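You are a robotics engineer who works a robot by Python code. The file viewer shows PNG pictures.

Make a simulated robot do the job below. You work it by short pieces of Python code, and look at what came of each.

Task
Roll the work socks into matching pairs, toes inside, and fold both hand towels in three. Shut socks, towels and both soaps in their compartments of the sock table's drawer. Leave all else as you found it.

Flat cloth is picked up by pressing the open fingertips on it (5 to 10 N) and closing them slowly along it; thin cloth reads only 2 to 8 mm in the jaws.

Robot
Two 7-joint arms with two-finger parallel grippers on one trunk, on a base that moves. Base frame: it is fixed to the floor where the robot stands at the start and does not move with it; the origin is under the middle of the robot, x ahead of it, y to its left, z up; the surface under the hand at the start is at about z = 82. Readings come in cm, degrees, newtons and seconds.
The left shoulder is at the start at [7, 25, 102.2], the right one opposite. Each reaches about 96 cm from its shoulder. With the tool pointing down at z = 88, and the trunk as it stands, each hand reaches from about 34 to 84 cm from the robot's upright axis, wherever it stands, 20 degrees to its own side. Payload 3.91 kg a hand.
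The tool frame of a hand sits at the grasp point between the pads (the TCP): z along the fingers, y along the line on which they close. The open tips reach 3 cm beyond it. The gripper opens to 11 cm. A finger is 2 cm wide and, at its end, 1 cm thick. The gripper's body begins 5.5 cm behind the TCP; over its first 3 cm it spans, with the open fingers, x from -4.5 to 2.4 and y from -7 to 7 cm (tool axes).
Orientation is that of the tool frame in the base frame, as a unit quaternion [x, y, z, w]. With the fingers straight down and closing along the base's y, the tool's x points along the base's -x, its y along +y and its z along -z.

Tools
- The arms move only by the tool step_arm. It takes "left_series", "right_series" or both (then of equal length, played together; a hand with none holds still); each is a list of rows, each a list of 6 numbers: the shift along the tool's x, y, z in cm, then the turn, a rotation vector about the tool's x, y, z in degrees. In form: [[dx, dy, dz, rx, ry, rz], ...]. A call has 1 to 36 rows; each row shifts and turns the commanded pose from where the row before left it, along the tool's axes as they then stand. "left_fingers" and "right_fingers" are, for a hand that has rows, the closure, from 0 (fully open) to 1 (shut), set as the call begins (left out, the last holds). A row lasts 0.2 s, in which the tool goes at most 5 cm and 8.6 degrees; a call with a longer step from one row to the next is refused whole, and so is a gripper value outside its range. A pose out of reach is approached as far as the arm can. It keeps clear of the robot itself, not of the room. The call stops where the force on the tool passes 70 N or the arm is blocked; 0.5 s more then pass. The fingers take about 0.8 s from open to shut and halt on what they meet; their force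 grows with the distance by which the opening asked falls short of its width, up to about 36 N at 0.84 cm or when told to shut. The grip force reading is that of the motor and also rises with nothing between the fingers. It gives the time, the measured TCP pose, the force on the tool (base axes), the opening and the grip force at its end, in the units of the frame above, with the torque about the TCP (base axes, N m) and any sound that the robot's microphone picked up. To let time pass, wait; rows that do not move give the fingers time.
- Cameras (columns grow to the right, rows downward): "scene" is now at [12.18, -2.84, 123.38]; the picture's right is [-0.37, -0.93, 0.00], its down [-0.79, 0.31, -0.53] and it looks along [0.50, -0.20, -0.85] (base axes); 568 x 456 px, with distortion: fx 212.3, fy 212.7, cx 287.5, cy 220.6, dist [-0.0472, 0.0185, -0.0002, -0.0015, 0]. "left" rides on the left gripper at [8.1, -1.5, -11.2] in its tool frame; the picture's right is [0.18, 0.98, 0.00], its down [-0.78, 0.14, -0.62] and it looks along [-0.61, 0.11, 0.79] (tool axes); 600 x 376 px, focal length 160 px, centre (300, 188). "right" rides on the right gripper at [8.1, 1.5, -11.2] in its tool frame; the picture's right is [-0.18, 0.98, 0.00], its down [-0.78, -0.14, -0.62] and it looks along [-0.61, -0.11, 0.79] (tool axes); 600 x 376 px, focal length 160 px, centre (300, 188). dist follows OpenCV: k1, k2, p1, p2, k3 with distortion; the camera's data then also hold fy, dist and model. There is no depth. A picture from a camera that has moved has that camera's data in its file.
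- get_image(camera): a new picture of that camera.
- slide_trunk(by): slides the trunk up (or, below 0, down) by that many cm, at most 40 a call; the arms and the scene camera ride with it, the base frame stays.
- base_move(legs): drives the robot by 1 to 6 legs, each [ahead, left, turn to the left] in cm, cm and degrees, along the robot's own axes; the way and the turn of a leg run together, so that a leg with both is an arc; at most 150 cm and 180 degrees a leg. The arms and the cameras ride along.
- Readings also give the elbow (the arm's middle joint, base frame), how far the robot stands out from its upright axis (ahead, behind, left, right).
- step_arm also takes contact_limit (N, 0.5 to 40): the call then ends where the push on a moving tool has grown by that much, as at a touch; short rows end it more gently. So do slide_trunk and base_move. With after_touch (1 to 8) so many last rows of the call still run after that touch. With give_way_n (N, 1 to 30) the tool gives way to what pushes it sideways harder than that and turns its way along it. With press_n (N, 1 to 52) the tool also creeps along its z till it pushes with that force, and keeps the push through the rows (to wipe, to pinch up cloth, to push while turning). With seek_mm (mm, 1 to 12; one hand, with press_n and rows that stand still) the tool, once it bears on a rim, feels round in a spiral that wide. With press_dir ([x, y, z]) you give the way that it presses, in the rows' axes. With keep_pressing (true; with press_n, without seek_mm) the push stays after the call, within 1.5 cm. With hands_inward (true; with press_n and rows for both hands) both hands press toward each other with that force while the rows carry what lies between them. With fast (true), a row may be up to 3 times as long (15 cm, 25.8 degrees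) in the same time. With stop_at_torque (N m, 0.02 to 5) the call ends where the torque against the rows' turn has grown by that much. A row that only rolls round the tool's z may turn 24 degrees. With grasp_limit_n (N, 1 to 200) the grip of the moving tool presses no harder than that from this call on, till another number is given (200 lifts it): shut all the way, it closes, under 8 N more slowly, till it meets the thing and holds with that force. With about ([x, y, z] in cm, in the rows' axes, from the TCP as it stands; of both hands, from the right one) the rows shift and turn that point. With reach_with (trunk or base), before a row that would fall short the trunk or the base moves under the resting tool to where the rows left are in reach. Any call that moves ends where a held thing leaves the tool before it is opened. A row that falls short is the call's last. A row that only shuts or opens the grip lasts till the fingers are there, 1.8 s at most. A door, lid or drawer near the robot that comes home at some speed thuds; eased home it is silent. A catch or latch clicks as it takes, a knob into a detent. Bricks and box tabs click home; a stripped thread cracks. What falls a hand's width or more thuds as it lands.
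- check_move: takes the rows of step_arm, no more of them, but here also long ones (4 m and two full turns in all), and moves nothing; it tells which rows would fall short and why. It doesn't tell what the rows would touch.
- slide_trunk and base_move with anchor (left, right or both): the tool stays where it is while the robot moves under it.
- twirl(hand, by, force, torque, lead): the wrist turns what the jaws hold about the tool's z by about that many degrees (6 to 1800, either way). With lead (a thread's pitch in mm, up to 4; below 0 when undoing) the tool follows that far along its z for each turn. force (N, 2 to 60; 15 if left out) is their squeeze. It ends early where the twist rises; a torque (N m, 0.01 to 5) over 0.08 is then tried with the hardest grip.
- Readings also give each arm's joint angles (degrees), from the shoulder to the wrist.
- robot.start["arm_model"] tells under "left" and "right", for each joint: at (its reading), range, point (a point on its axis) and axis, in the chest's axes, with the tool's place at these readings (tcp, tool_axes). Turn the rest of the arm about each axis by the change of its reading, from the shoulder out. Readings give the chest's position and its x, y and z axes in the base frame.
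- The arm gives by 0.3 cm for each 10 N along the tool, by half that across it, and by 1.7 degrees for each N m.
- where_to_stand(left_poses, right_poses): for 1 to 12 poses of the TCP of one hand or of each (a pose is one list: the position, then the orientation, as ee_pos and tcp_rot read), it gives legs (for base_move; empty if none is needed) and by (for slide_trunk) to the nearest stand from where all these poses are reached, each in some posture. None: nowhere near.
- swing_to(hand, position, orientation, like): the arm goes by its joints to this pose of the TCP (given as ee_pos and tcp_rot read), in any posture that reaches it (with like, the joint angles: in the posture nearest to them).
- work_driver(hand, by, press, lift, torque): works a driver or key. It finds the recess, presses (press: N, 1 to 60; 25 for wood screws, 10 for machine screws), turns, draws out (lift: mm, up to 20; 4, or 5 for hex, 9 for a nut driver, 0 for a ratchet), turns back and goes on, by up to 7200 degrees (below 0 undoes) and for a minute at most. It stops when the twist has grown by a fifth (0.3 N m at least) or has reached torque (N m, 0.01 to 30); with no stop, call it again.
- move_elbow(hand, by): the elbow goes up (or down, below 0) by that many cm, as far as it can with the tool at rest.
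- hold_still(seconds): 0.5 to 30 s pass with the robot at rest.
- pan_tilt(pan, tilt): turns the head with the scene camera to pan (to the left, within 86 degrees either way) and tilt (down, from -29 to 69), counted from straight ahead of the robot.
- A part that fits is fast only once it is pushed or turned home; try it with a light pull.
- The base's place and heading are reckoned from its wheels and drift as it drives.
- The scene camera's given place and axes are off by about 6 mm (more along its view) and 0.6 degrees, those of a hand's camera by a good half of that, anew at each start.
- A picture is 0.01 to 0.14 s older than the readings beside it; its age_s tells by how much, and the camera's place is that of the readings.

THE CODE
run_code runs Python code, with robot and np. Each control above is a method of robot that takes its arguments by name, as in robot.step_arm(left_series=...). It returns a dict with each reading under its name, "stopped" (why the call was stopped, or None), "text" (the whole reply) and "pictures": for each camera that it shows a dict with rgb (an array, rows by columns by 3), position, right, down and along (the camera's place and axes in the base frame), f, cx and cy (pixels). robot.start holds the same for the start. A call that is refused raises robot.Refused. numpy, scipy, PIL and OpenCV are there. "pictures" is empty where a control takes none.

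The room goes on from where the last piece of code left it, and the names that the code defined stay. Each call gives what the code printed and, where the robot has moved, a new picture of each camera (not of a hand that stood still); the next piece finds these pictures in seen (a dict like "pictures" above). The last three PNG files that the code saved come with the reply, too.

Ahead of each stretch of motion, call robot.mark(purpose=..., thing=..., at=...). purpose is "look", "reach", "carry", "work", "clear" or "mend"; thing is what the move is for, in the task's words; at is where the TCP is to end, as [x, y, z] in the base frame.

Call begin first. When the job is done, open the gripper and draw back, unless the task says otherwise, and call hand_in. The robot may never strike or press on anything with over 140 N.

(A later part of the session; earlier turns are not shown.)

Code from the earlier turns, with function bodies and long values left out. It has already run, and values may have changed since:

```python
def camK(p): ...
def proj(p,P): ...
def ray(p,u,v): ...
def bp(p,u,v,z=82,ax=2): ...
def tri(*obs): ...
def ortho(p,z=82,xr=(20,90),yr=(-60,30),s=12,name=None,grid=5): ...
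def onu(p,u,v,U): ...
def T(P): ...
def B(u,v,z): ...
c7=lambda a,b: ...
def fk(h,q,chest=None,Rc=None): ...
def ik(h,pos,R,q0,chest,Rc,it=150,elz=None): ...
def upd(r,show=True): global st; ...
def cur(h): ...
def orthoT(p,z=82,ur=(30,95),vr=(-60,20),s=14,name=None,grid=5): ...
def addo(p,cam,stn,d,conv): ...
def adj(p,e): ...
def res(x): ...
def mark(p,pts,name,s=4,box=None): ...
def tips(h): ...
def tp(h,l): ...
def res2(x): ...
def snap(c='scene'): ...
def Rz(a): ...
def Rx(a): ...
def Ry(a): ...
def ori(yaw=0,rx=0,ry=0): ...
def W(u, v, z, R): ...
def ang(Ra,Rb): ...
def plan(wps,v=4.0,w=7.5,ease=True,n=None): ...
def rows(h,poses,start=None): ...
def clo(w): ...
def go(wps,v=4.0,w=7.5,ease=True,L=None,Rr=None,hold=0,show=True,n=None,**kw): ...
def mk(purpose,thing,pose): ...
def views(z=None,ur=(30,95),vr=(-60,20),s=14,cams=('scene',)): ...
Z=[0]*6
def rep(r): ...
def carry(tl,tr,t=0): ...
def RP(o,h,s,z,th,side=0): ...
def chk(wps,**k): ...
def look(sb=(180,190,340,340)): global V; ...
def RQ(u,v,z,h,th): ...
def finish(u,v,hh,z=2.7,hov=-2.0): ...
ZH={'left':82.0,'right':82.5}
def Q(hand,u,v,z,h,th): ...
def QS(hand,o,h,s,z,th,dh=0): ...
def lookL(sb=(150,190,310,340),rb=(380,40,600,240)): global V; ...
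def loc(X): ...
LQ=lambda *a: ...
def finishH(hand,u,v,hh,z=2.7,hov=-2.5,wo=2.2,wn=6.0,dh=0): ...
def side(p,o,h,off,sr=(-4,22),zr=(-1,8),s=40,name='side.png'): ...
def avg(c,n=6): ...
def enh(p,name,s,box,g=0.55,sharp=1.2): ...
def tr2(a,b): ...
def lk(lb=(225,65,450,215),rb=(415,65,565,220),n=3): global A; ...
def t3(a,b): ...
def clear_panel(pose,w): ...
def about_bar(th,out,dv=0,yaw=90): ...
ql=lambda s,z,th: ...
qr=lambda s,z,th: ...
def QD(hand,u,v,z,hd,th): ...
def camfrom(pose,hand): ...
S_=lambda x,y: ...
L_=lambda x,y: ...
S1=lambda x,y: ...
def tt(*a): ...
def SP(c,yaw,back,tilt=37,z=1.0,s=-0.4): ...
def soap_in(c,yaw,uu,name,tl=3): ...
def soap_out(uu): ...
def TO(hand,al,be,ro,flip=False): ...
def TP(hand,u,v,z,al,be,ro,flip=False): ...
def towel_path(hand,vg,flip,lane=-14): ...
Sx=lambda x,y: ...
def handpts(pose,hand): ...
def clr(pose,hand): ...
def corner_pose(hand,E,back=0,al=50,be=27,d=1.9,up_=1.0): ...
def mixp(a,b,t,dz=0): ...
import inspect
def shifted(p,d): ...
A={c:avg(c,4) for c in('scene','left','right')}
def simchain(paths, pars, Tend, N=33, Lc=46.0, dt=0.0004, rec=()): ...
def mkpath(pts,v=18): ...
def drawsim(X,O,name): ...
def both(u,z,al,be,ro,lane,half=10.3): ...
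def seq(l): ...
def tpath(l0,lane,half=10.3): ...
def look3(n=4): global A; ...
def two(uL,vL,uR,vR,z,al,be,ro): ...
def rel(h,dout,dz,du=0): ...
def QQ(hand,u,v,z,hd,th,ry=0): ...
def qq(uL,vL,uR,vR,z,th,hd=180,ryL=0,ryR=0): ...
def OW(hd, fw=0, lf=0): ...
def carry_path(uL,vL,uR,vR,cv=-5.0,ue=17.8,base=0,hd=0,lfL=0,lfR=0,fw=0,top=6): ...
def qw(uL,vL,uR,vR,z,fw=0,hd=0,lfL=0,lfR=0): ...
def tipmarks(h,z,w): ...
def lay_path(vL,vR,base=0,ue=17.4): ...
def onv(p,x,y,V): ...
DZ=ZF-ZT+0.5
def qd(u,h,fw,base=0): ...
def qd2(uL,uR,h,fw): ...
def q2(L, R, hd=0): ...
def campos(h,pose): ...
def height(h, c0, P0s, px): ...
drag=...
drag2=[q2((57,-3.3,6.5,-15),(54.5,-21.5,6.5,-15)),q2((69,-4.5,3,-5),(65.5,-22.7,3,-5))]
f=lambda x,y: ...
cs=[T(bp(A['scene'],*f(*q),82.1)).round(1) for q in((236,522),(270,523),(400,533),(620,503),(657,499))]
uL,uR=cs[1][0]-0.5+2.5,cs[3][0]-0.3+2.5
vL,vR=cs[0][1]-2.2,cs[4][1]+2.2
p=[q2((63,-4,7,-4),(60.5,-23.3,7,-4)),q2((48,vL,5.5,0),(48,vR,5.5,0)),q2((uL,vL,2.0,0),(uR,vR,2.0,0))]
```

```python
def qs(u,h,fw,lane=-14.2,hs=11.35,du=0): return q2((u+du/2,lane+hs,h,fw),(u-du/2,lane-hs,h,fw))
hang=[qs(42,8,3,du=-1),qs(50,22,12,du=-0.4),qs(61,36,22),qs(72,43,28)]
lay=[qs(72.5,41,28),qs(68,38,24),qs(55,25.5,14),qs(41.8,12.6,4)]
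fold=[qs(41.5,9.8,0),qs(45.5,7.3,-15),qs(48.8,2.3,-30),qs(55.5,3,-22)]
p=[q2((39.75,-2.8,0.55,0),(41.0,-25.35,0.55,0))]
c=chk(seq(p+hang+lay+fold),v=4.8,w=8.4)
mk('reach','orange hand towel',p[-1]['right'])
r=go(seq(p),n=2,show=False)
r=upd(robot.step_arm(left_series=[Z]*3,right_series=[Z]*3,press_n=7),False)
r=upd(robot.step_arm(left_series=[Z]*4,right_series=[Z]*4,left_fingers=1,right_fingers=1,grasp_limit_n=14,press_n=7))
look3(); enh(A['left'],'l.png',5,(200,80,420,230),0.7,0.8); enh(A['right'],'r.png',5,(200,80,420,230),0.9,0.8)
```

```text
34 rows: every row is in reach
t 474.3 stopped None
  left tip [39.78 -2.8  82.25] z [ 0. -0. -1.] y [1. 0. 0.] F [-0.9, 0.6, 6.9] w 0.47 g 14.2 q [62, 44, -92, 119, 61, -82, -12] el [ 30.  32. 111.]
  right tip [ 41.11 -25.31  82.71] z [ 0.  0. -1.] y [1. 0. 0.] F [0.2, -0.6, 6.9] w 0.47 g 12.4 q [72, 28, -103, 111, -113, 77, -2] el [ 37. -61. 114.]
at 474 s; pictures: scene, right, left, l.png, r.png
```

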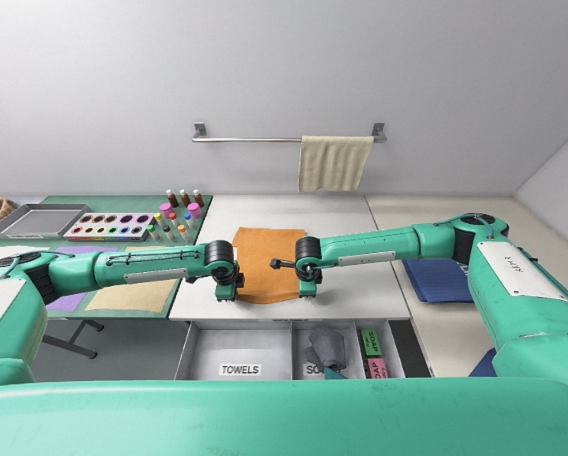

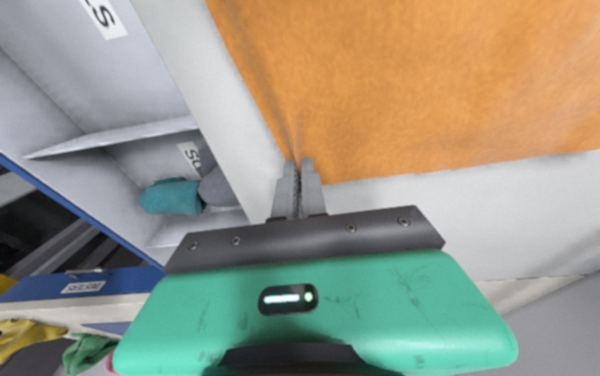

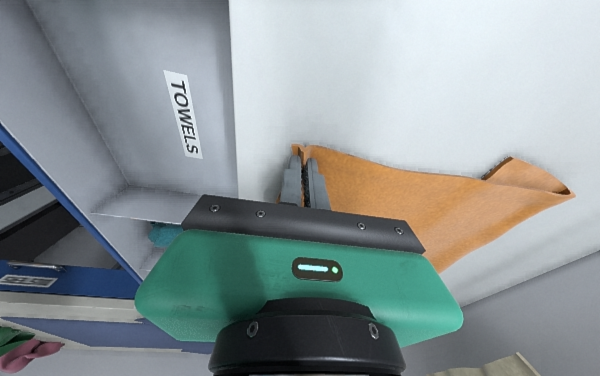

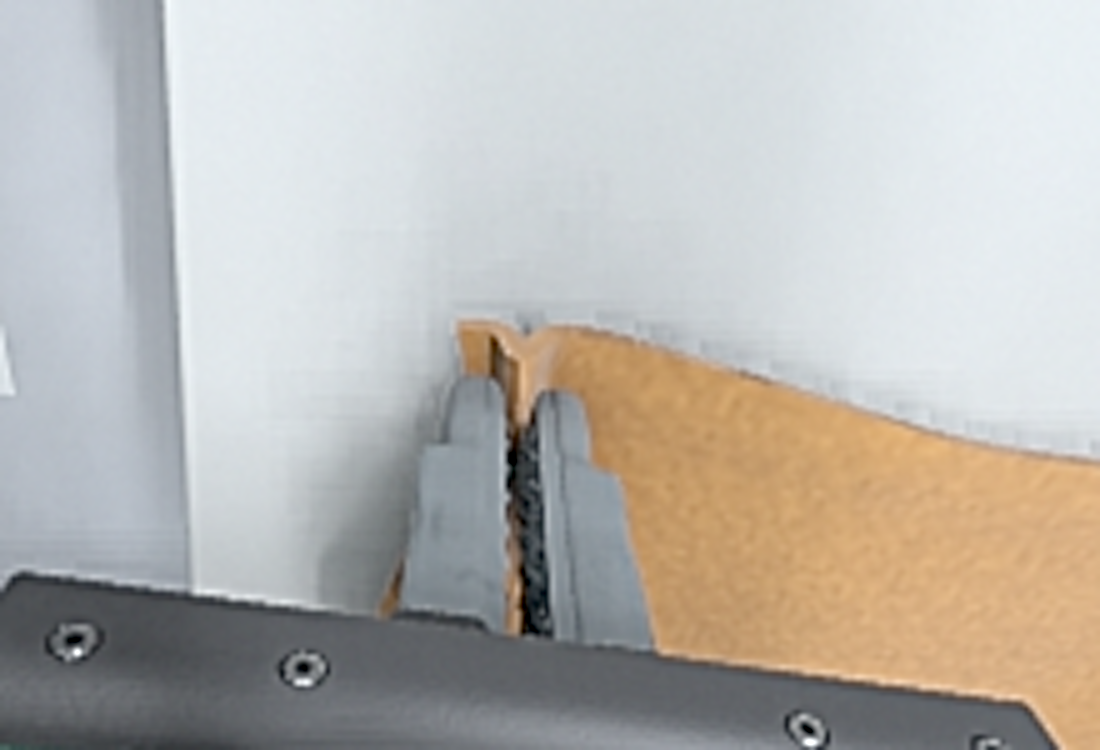

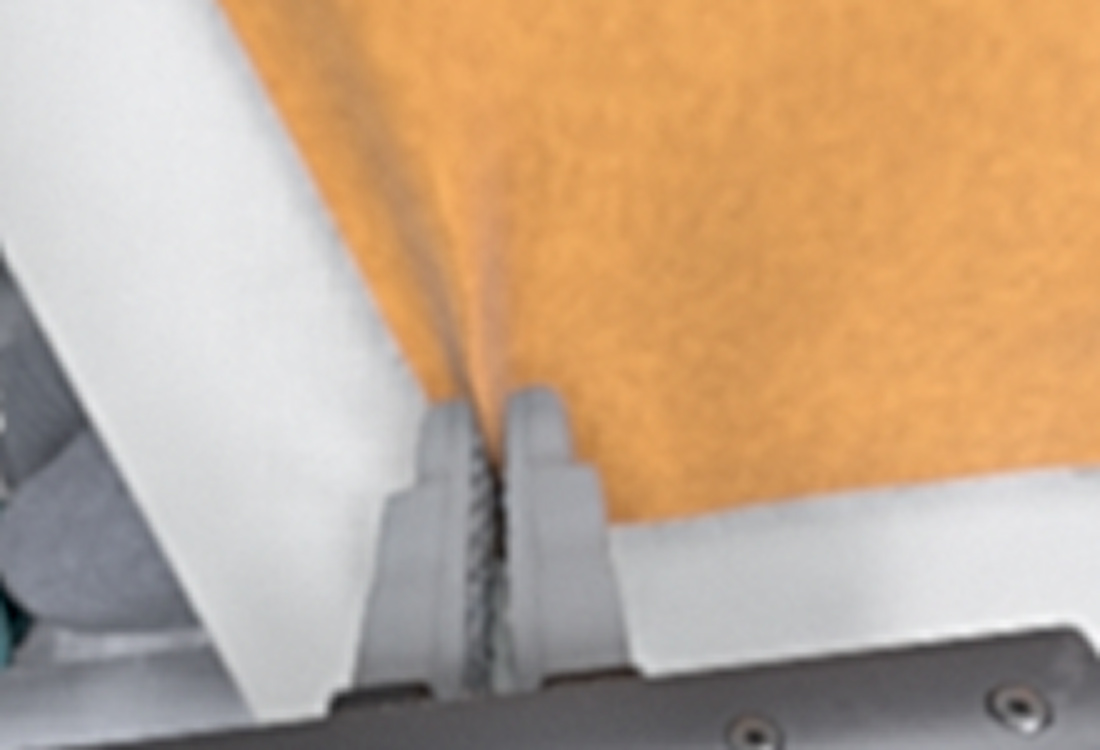

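```python
hang=[qs(42,8,3,du=-1),qs(50,22,12,du=-0.4),qs(61,36,22),qs(72,44,28)]
mk('carry','orange hand towel',hang[-1]['right'])
r=go(seq(hang),v=3.0,L=0,Rr=0,grasp_limit_n=200)
look3(); enh(A['scene'],'s.png',5,(180,90,380,270),0.7,0.8)
```

```text
t 479.1 stopped None
  left tip [ 72.02  -3.05 125.67] z [ 0.47  0.   -0.88] y [0.88 0.   0.47] F [-0.4, 0.5, -0.7] w 0.38 g 36.6 q [99, 28, -73, 79, 72, -94, -42] el [ 39.  23. 132.]
  right tip [ 72.01 -25.64 126.12] z [ 0.47 -0.   -0.88] y [0.88 0.   0.47] F [-0.4, 0.0, -0.6] w 0.36 g 36.3 q [106, 18, -84, 73, -102, 89, -36] el [ 40. -55. 136.]
at 480 s; pictures: scene, right, left, s.png
```

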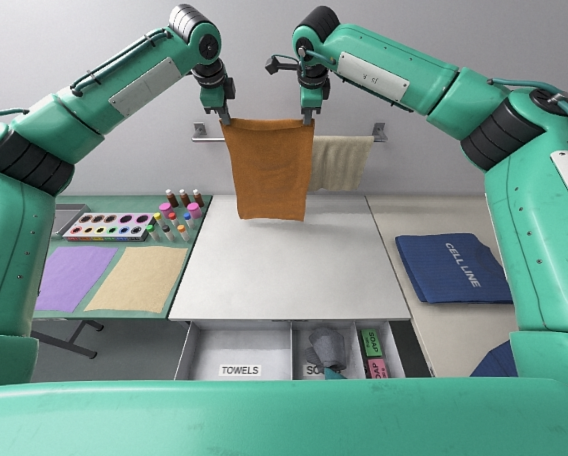

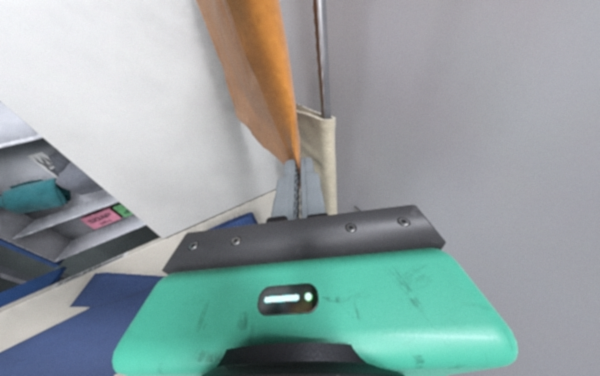

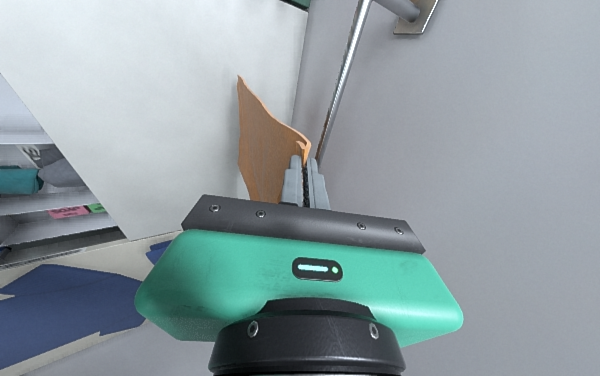

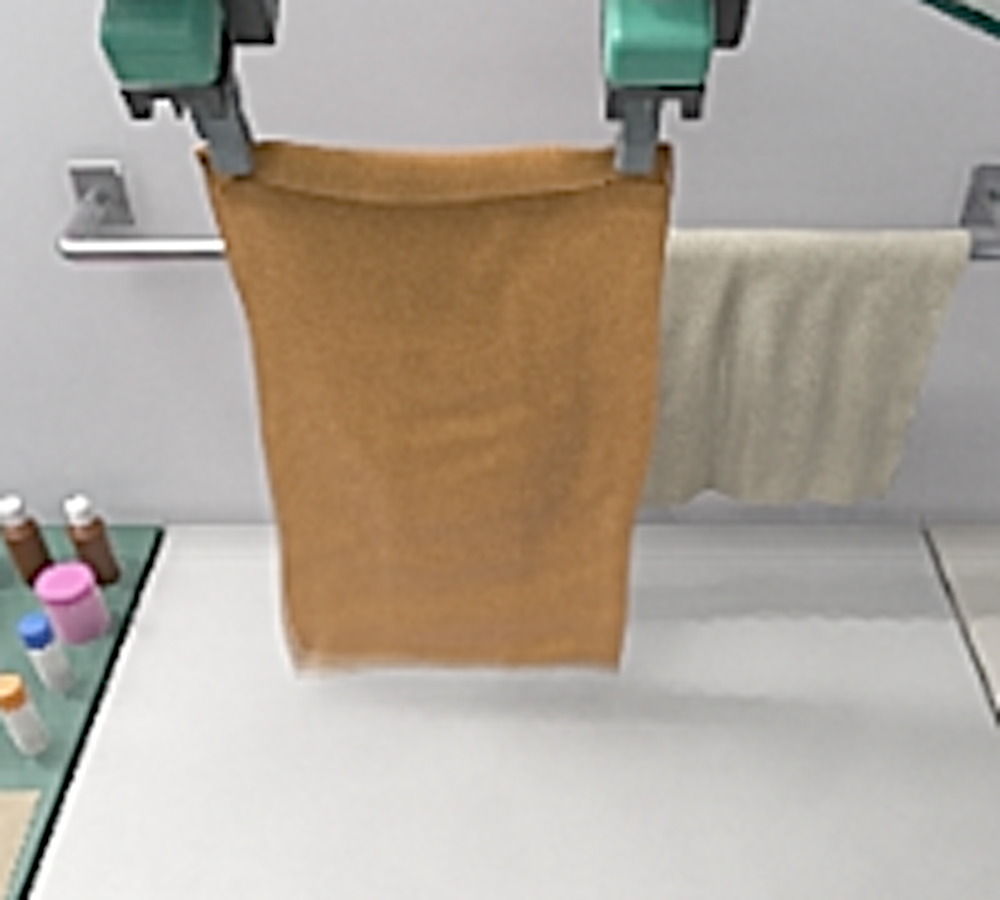

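```python
lay=[qs(70.5,42.2,27),qs(66.5,39.5,24),qs(54,26.8,14),qs(41.3,13.2,4)]
mk('carry','orange hand towel',lay[-1]['right'])
r=go(seq(lay),v=2.8)
look3(); enh(A['scene'],'s.png',5,(180,200,380,350),0.7,0.8); enh(A['left'],'l.png',3,(240,20,560,240),0.7,0.8); enh(A['right'],'r.png',3,(240,0,560,220),0.9,0.8)
```

```text
t 483.8 stopped None
  left tip [41.36 -2.69 95.15] z [ 0.07  0.01 -1.  ] y [ 1.   -0.    0.07] F [0.0, 0.0, -0.2] w 0.36 g 36.1 q [72, 46, -83, 127, 72, -92, -10] el [ 31.  33. 116.]
  right tip [ 41.2  -25.38  95.73] z [ 0.07 -0.   -1.  ] y [1.   0.   0.07] F [-0.1, 0.5, 0.4] w 0.36 g 36.1 q [83, 30, -94, 121, -104, 86, 2] el [ 38. -62. 121.]
at 484 s; pictures: scene, right, left, s.png, l.png, r.png
```

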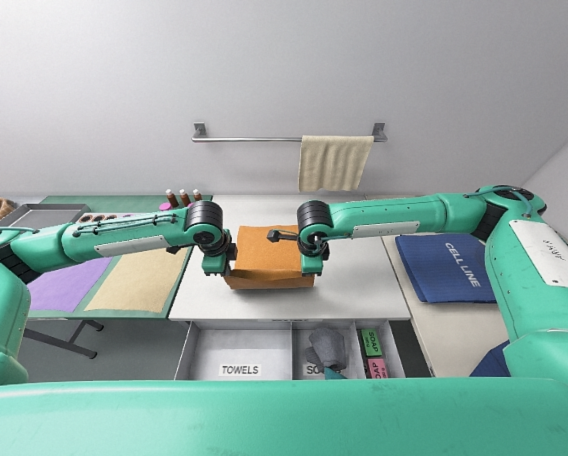

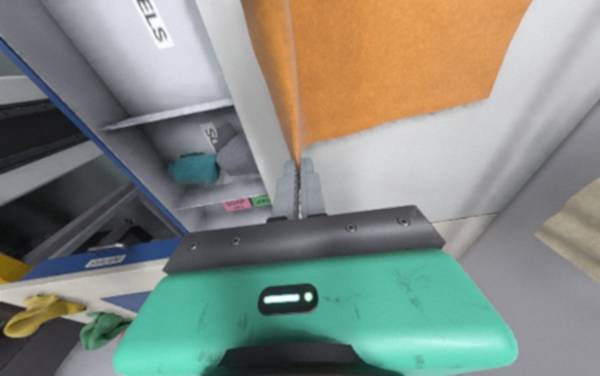

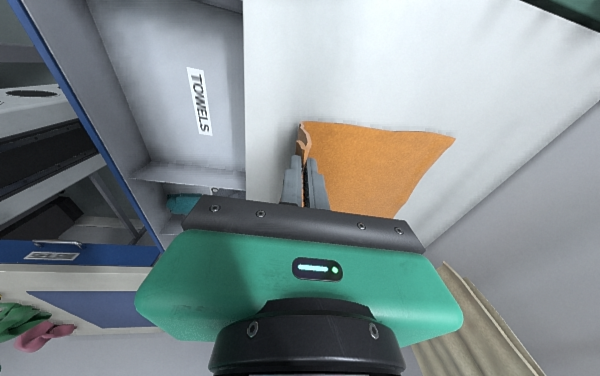

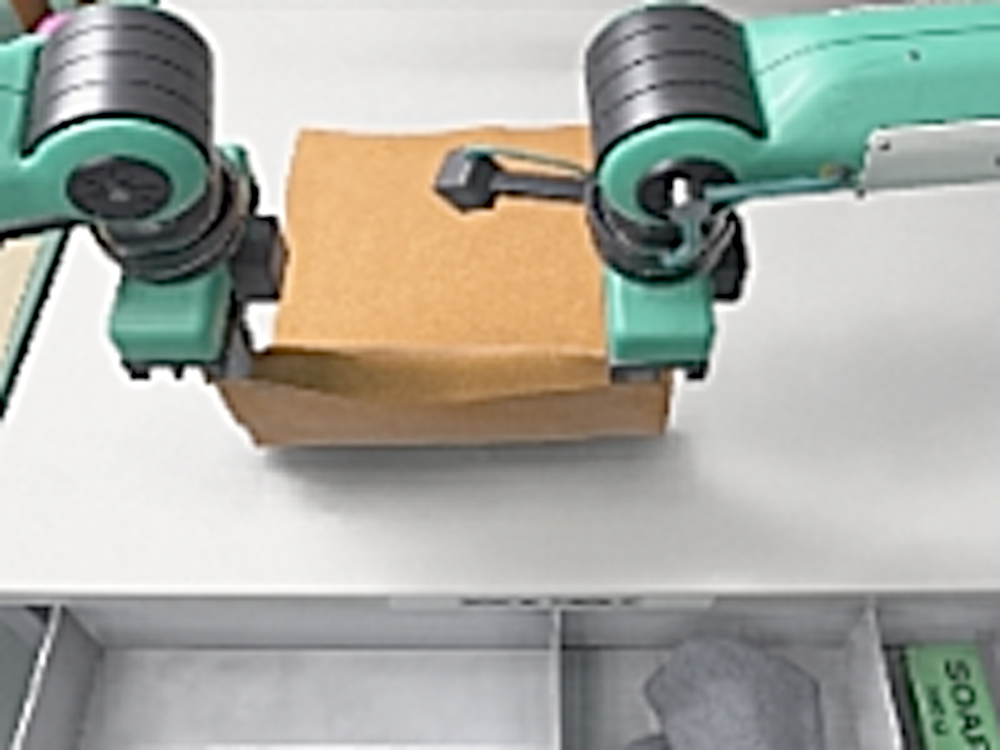

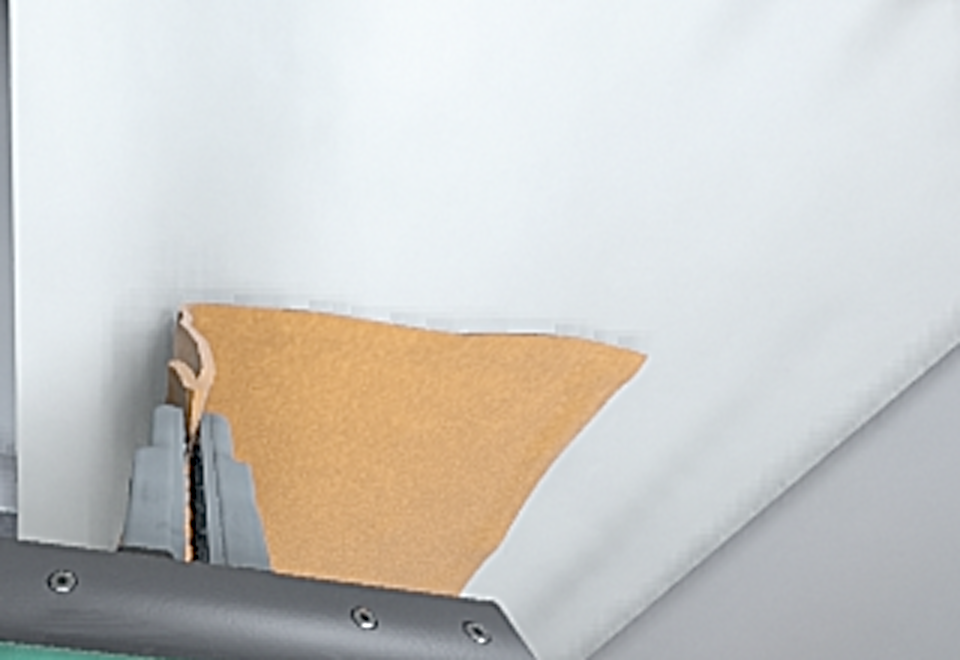

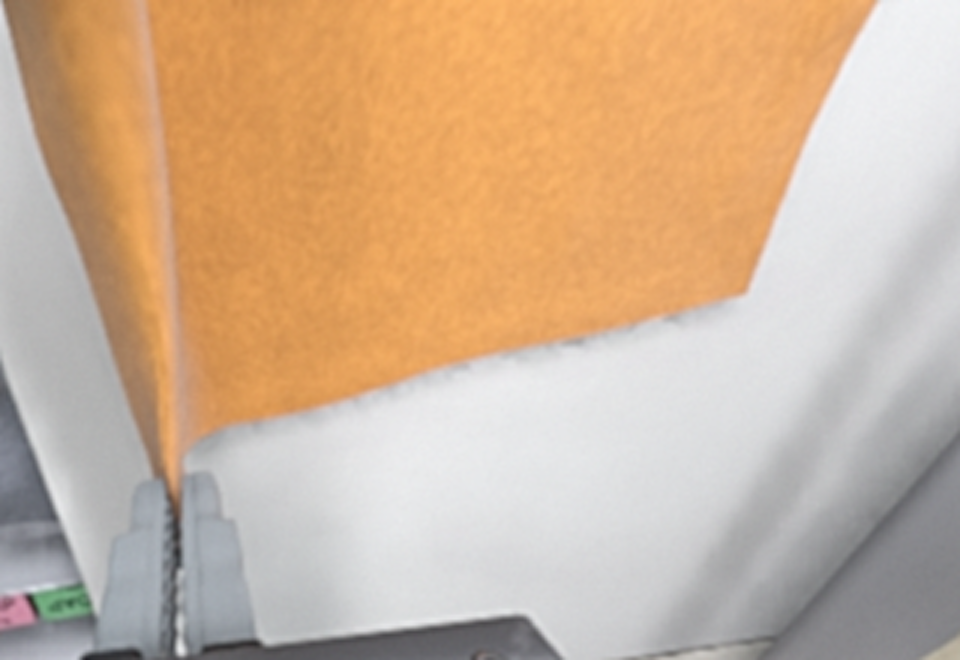

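```python
f=lambda x,y:(180+x/5-.5,200+y/5-.5)
print('S',[T(bp(A['scene'],*f(*q),82.1)).round(1)[:2].tolist() for q in((300,130),(380,136),(470,127),(585,127),(288,200),(275,330))], [T(bp(A['scene'],*f(*q),83)).round(1)[:2].tolist() for q in((260,445),(460,443),(666,433))])
f=lambda x,y:(240+x/3-.5,20+y/3-.5)
print('L',[T(bp(A['left'],*f(*q),82.35)).round(1)[:2].tolist() for q in((646,355),(560,460),(500,545),(540,334),(440,331),(330,313),(200,303))])
f=lambda x,y:(240+x/3-.5,y/3-.5)
print('R',[T(bp(A['right'],*f(*q),82.85)).round(1)[:2].tolist() for q in((747,293),(800,150),(876,3),(600,330),(450,367),(300,412))])
```

```text
S [[71.6, 0.1], [70.9, -6.8], [71.9, -14.5], [71.8, -24.4], [63.9, -0.1], [51.8, -1.0]] [[42.4, -1.6], [42.4, -14.8], [43.0, -28.6]]
L [[71.1, -0.2], [70.9, -8.1], [71.4, -16.4], [63.4, -0.1], [57.2, -0.9], [50.4, -1.0], [43.1, -1.7]]
R [[71.8, -26.6], [71.1, -20.8], [71.4, -16.4], [64.5, -27.0], [56.6, -27.4], [48.4, -28.2]]
at 484 s; pictures: none, as the robot has not moved
```

```python
k=dict(lane=-14.2,hs=11.35,du=-0.3)
fold=[qs(42.3,10.2,-3,**k),qs(46,7.9,-14,**k),qs(49,4.9,-24,**k),qs(50.3,2.3,-30,**k)]
c=chk(seq(fold+[qs(54,2.1,-28,**k),qs(57,3,-22,**k)]),v=2)
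mk('work','orange hand towel',fold[-1]['right'])
r=go(seq(fold),v=2.0,show=False)
mk('clear','orange hand towel',qs(57,3,-22)['right'])
r=go(seq([qs(50.3,2.2,-30,**k)]),n=1,hold=1,L=2.0,Rr=2.0,show=False)
r=go(seq([qs(54,2.1,-28,**k),qs(57,2.8,-22,**k),qs(62,4.5,-10,**k)]),v=1.8)
look3(); enh(A['scene'],'s.png',5,(180,200,380,350),0.7,0.8); enh(A['left'],'l.png',3,(100,20,420,240),0.7,0.8); enh(A['right'],'r.png',3,(60,0,420,230),0.9,0.8)
```

```text
13 rows: every row is in reach
t 489.8 stopped None
  left tip [61.88 -2.83 86.57] z [-0.18  0.   -0.98] y [ 0.98  0.   -0.18] F [0.0, 0.3, 0.0] w 1.98 g 0.1 q [72, 26, -85, 71, 82, -89, -45] el [ 38.  22. 114.]
  right tip [ 62.07 -25.53  87.07] z [-0.17 -0.   -0.98] y [ 0.98 -0.   -0.17] F [-0.3, 0.6, 0.3] w 2.05 g 0.0 q [78, 15, -95, 65, -90, 84, -40] el [ 41. -52. 117.]
at 490 s; pictures: scene, right, left, s.png, l.png, r.png
```

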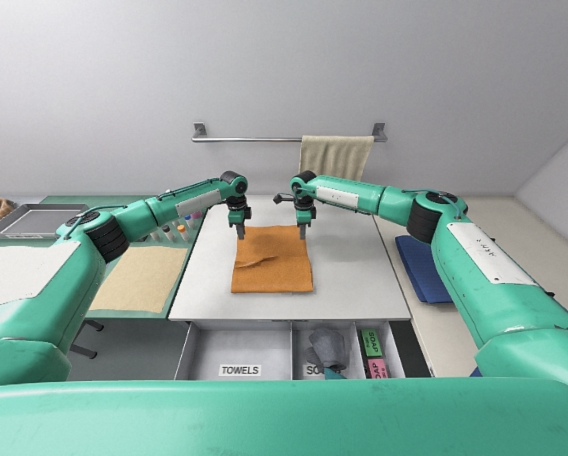

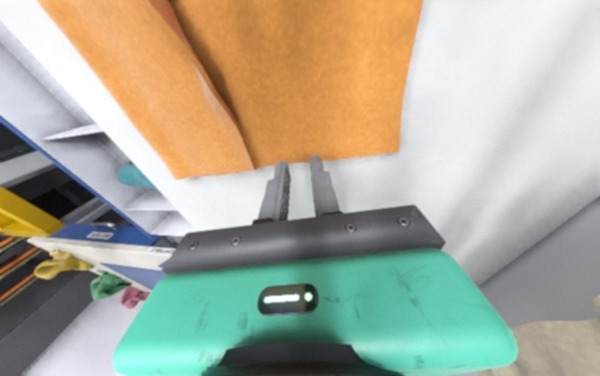

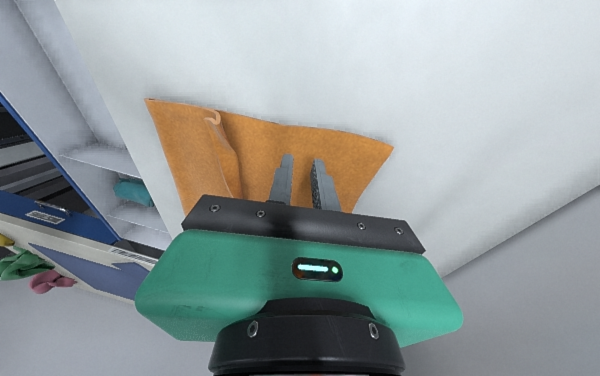

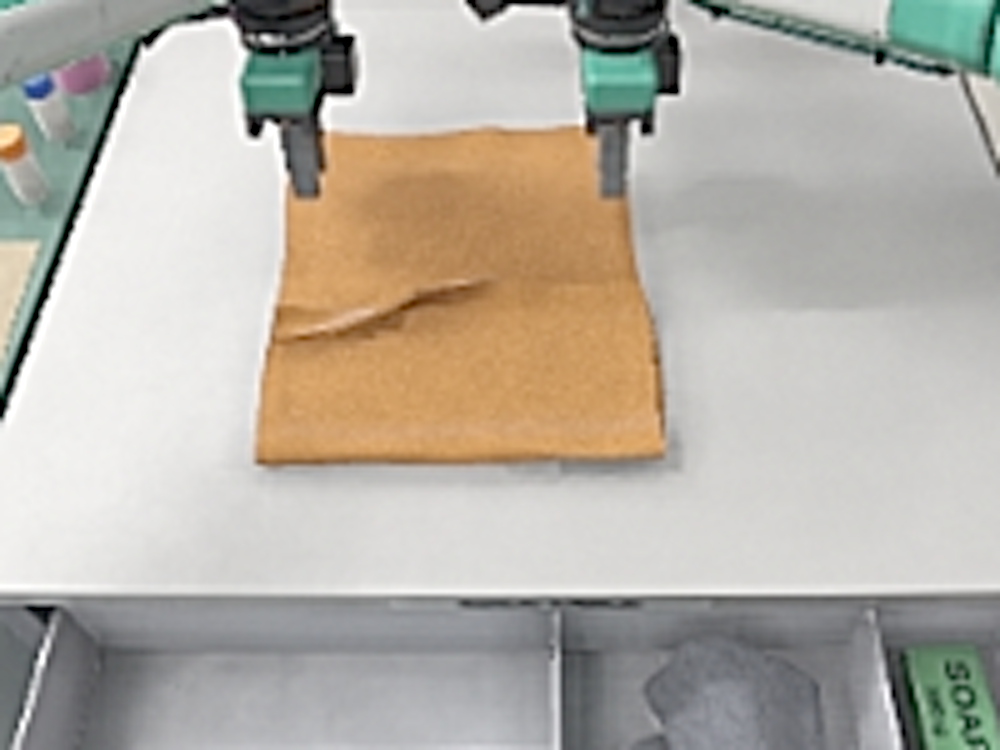

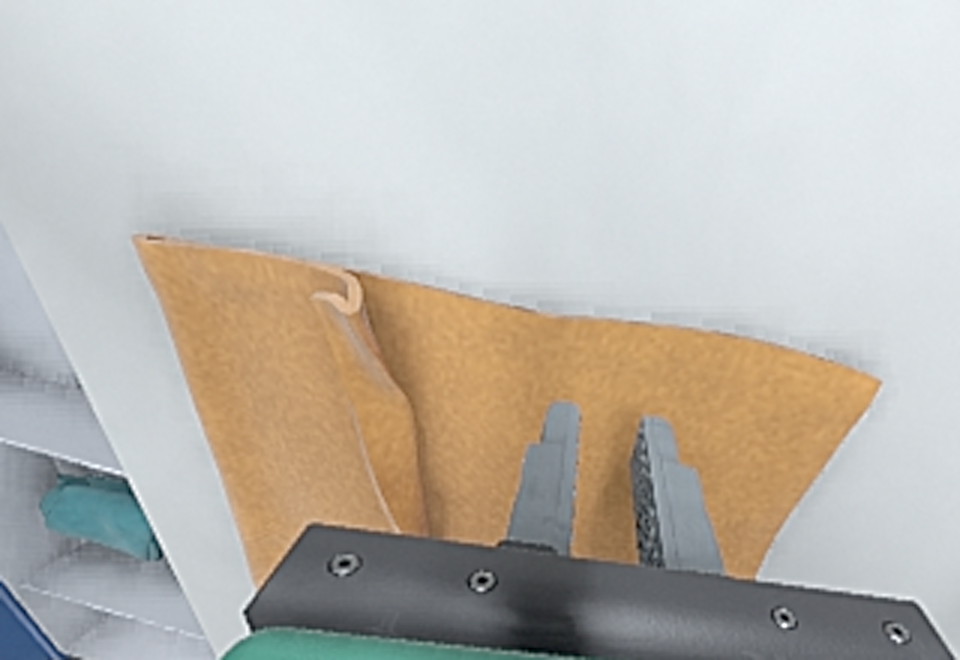

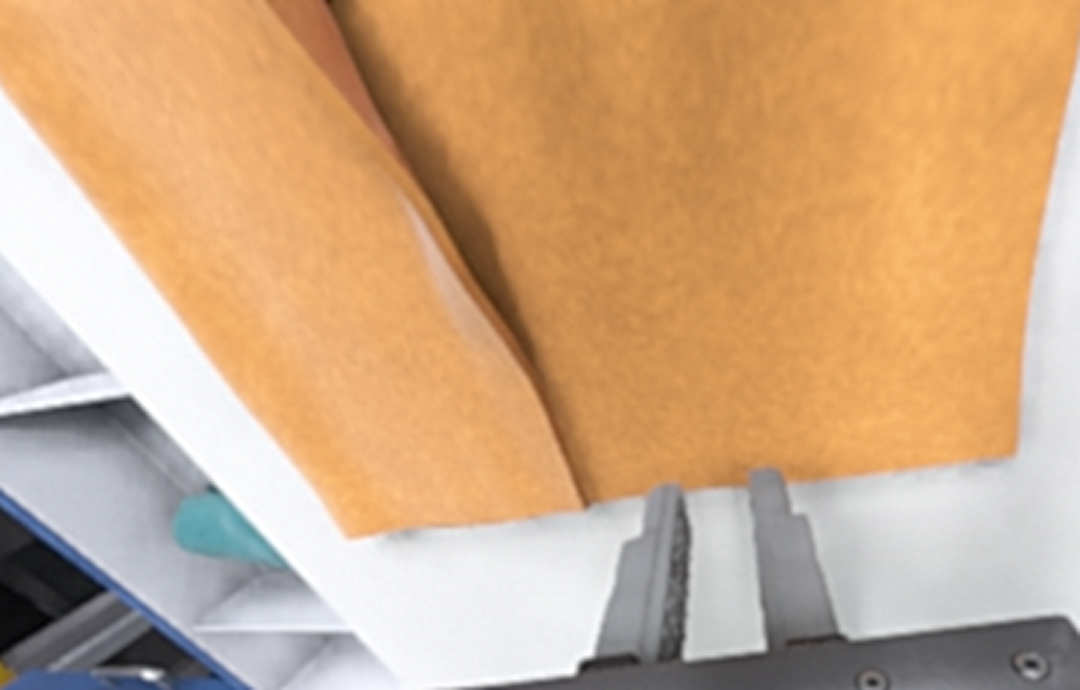

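```python
f=lambda x,y:(100+x/3-.5,20+y/3-.5)
print('L',[T(bp(A['left'],*f(x,y),z)).round(1).tolist() for x,y,z in((135,236,82.7),(358,283,83.5),(315,295,84.5),(410,410,83.7),(365,480,84.5),(880,382,82.35))])
f=lambda x,y:(60+x/3-.5,y/3-.5)
print('R',[T(bp(A['right'],*f(x,y),z)).round(1).tolist() for x,y,z in((345,537,83.2),(583,508,83.3),(500,320,83.5),(1017,455,82.85),(1030,290,82.85))])
def q1(h,u,v,z,fw,hd=0): return W(u,v,ZH[h]+z,OW(hd,fw))
pl_=[q1('left',54,-4,5,-5),q1('left',47,-5,4,0),q1('left',45.6,-5.3,1.3,0),q1('left',51,-5.3,1.2,0),q1('left',57,-5.0,1.3,0),q1('left',63,-3.2,2.6,0)]
mk('mend','orange hand towel',pl_[-2])
r=go({'left':pl_},v=2.2)
look3(); enh(A['scene'],'s.png',5,(180,200,380,350),0.7,0.8); enh(A['left'],'l.png',3,(100,20,420,240),0.7,0.8); enh(A['right'],'r.png',3,(60,0,420,230),0.9,0.8)
```

```text
L [[41.7, -1.5, 82.7], [51.6, -0.9, 83.5], [50.5, -1.3, 84.5], [53.4, -5.5, 83.7], [51.4, -9.3, 84.5], [71.2, -0.1, 82.4]]
R [[40.0, -28.3, 83.2], [54.6, -27.5, 83.3], [54.5, -19.7, 83.5], [71.9, -26.7, 82.8], [71.3, -21.4, 82.8]]
t 493.9 stopped None
  left tip [63.02 -3.26 84.6 ] z [ 0.  0. -1.] y [1. 0. 0.] F [-0.2, 0.5, 0.2] w 1.98 g 0.1 q [71, 28, -86, 77, 74, -81, -40] el [ 37.  23. 113.]
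  right tip [ 62.05 -25.51  87.07] z [-0.17 -0.   -0.98] y [ 0.98 -0.   -0.17] F [0.0, 0.7, 0.2] w 2.05 g 0.0 q [78, 15, -95, 65, -90, 84, -40] el [ 41. -52. 117.]
at 494 s; pictures: scene, left, s.png, l.png, r.png
```

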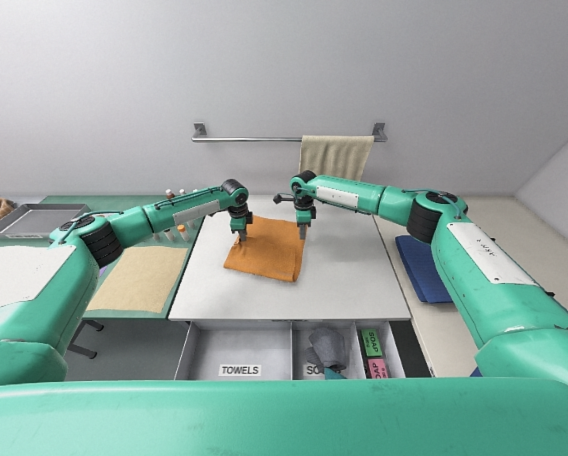

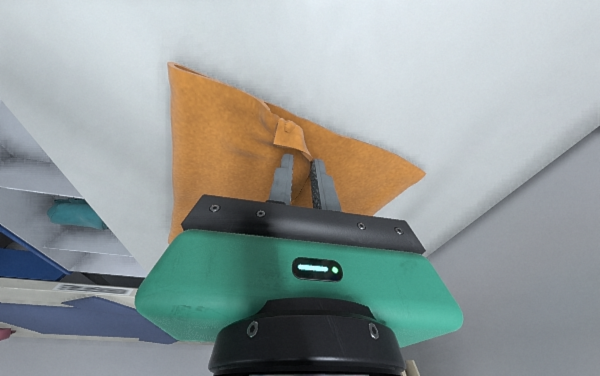

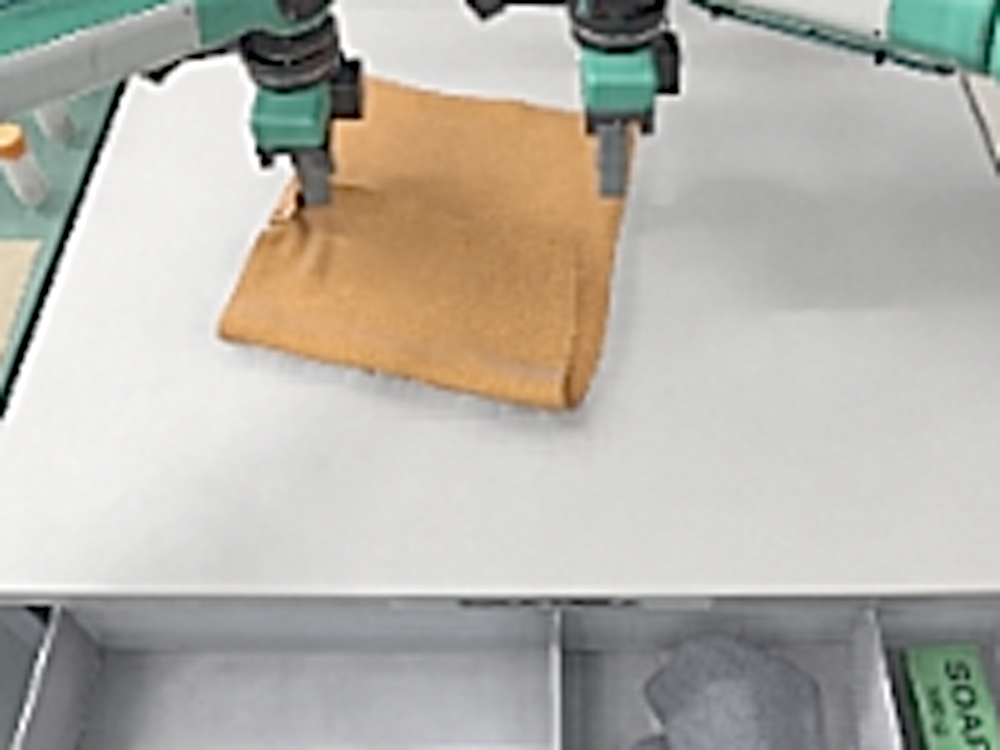

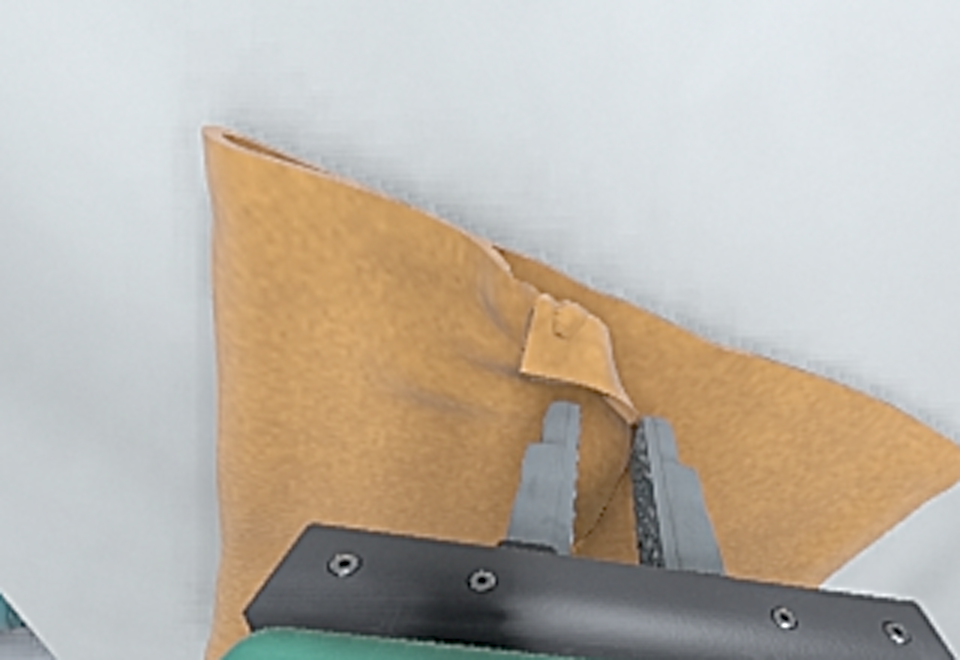

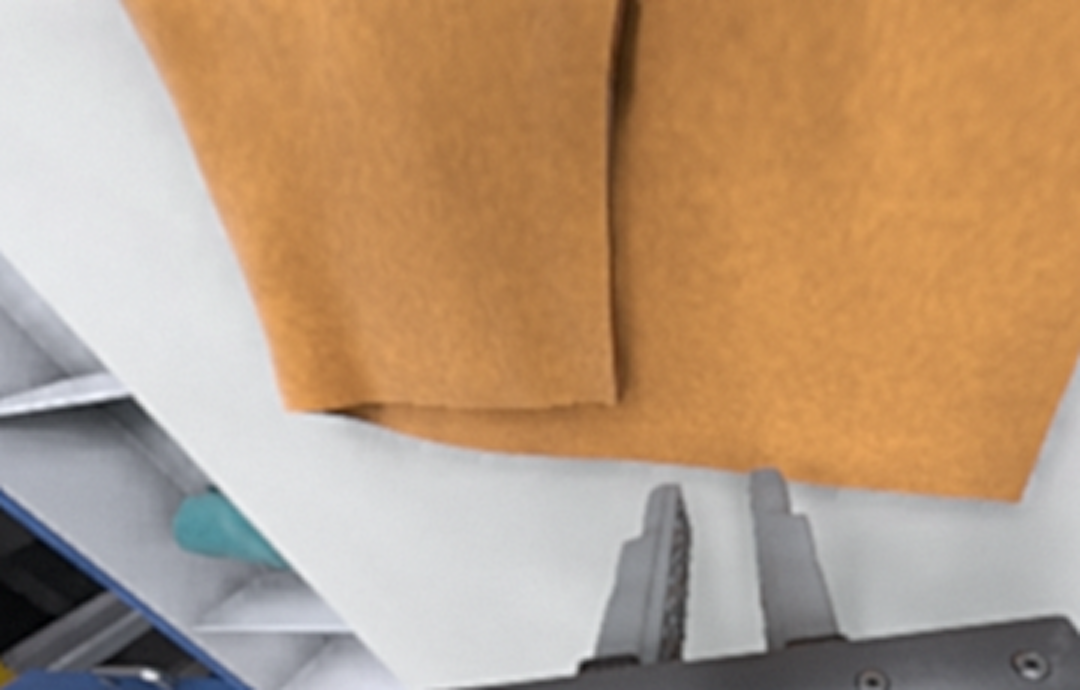

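```python
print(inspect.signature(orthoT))
orthoT(A['scene'],82.4,(38,88),(-35,12),18,'s.png',5)
Lh=avg('left',8); enh(Lh,'l.png',10,(245,90,335,175),0.7,1.0)
f=lambda x,y:(100+x/3-.5,20+y/3-.5)
print('L',[T(bp(A['left'],*f(x,y),z)).round(1).tolist() for x,y,z in((204,128,82.8),(215,550,82.8),(495,247,82.5),(540,295,83.5),(521,372,84),(600,320,83.7),(635,420,83.7),(580,540,82.8),(825,582,82.35))],T(bp(A['left'],426,174,82.35)).round(1))
f=lambda x,y:(60+x/3-.5,y/3-.5)
print('R',[T(bp(A['right'],*f(x,y),z)).round(1).tolist() for x,y,z in((287,408,83.3),(125,3,83.3),(617,403,83.3),(622,3,83.5),(480,452,82.85),(620,460,82.85),(1020,501,82.85),(1078,355,82.85))])
```

```text
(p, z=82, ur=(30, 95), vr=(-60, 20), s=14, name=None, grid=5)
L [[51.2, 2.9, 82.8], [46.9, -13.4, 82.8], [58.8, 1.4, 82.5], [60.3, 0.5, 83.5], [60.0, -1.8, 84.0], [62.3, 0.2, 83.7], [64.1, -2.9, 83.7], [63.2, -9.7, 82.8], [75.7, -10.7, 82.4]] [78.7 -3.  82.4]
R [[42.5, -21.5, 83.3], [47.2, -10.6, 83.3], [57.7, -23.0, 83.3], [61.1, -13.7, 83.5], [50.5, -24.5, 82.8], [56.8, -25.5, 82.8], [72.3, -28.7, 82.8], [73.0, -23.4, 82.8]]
at 494 s; pictures: s.png, l.png
```

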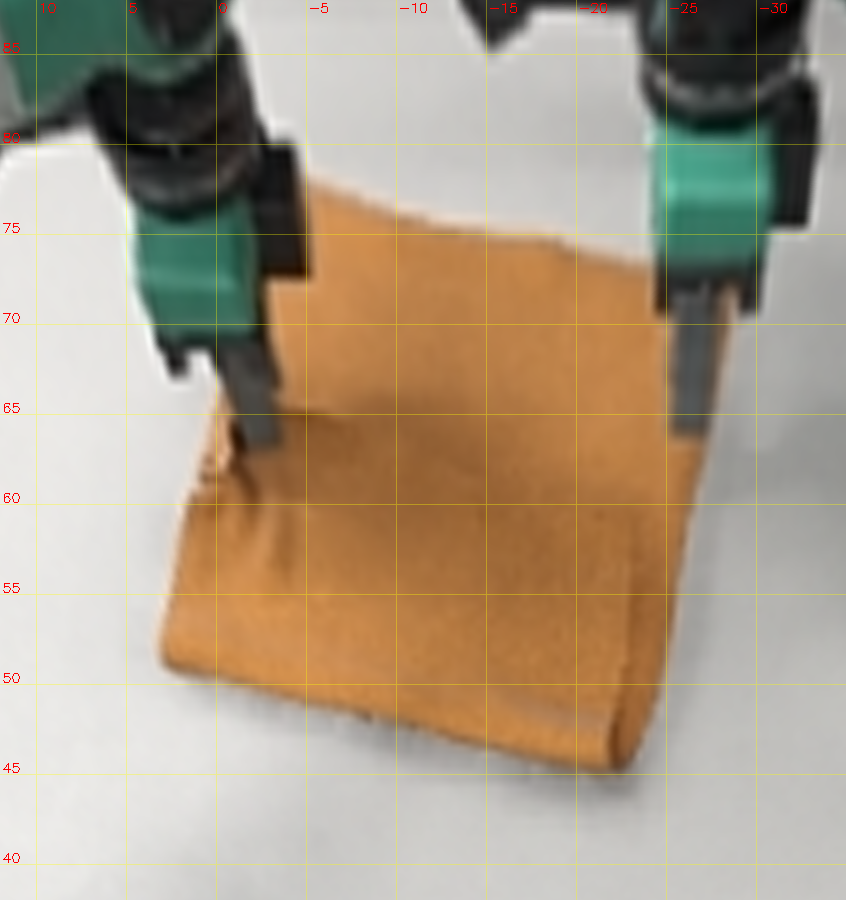

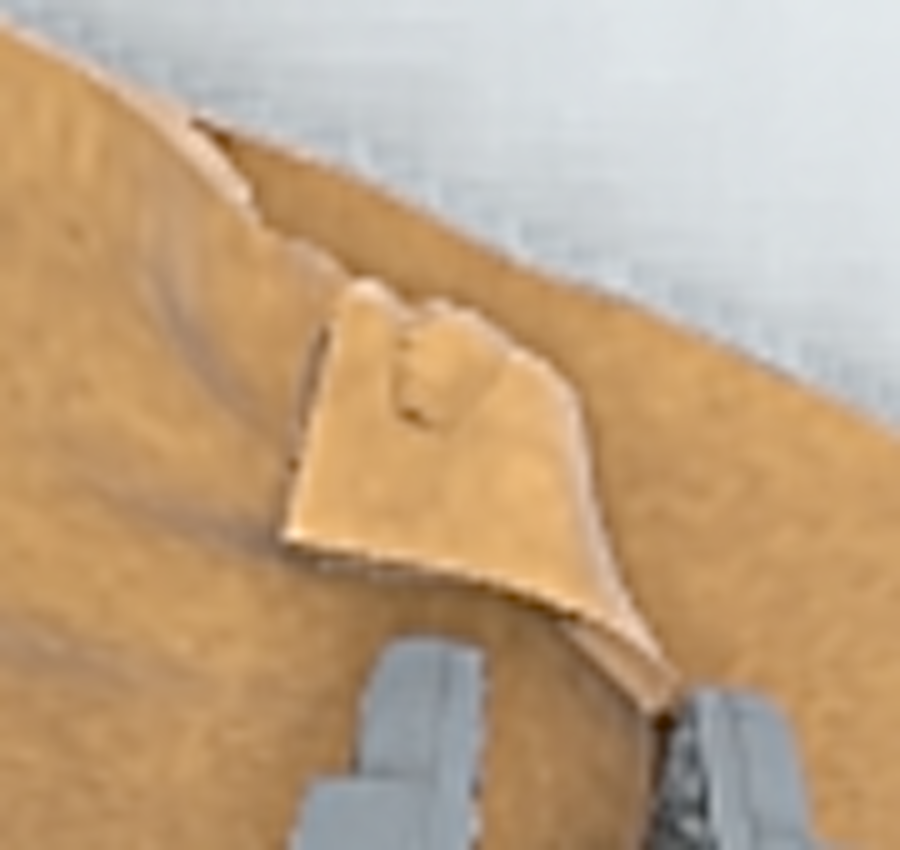

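```python
def q3(L,R): return {'left':q1('left',*L),'right':q1('right',*R)}
hov=[q3((70,-3.8,4.5,0,-10),(66.5,-25.9,4,-5,-4)),q3((75.6,-4.15,2.2,0,-19),(70.1,-26.2,2.2,0,-8))]
pin=[q3((75.6,-4.15,0.3,0,-19),(70.1,-26.2,0.3,0,-8))]
hang=[q3((71,-3.8,10,0,-12),(67.5,-26.1,10,0,-8)),qs(59,26,-5,du=1.5),qs(46,39,-10),qs(35.5,44,-12)]
lay=[qs(37,42.2,-12),qs(41,39.5,-10),qs(53.5,26.8,-2),qs(66,13.2,8)]
fold=[qs(65,10.2,10),qs(61.3,7.9,18),qs(58.3,4.9,28),qs(57,2.3,35),qs(50,3,25)]
c=chk(seq(hov+pin+hang+lay+fold),v=4.8,w=8.4)
```

```text
42 rows: every row is in reach
at 494 s; pictures: scene
```

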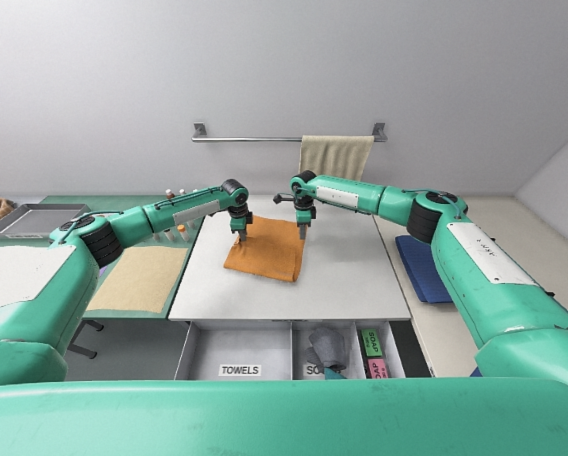

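```python
mk('mend','orange hand towel',hov[-1]['right'])
r=go(seq(hov),v=3,L=3.5,Rr=3.5)
look3(); mark(A['left'],tipmarks('left',82.35,3.5),'l.png',5,(200,80,420,230)); mark(A['right'],tipmarks('right',82.8,3.5),'r.png',5,(200,80,420,230))
```

```text
t 496.2 stopped None
  left tip [75.59 -4.17 84.27] z [ 0.01 -0.   -1.  ] y [ 0.95 -0.33  0.01] F [-0.3, 0.4, -0.1] w 3.48 g 0.1 q [74, 8, -85, 34, 79, -78, -83] el [ 41.  10. 114.]
  right tip [ 70.11 -26.23  84.65] z [ 0.  0. -1.] y [ 0.99 -0.14 -0.  ] F [-0.3, 0.1, 0.2] w 3.46 g 0.0 q [77, 10, -95, 51, -96, 76, -40] el [ 42. -49. 116.]
at 496 s; pictures: scene, right, left, l.png, r.png
```

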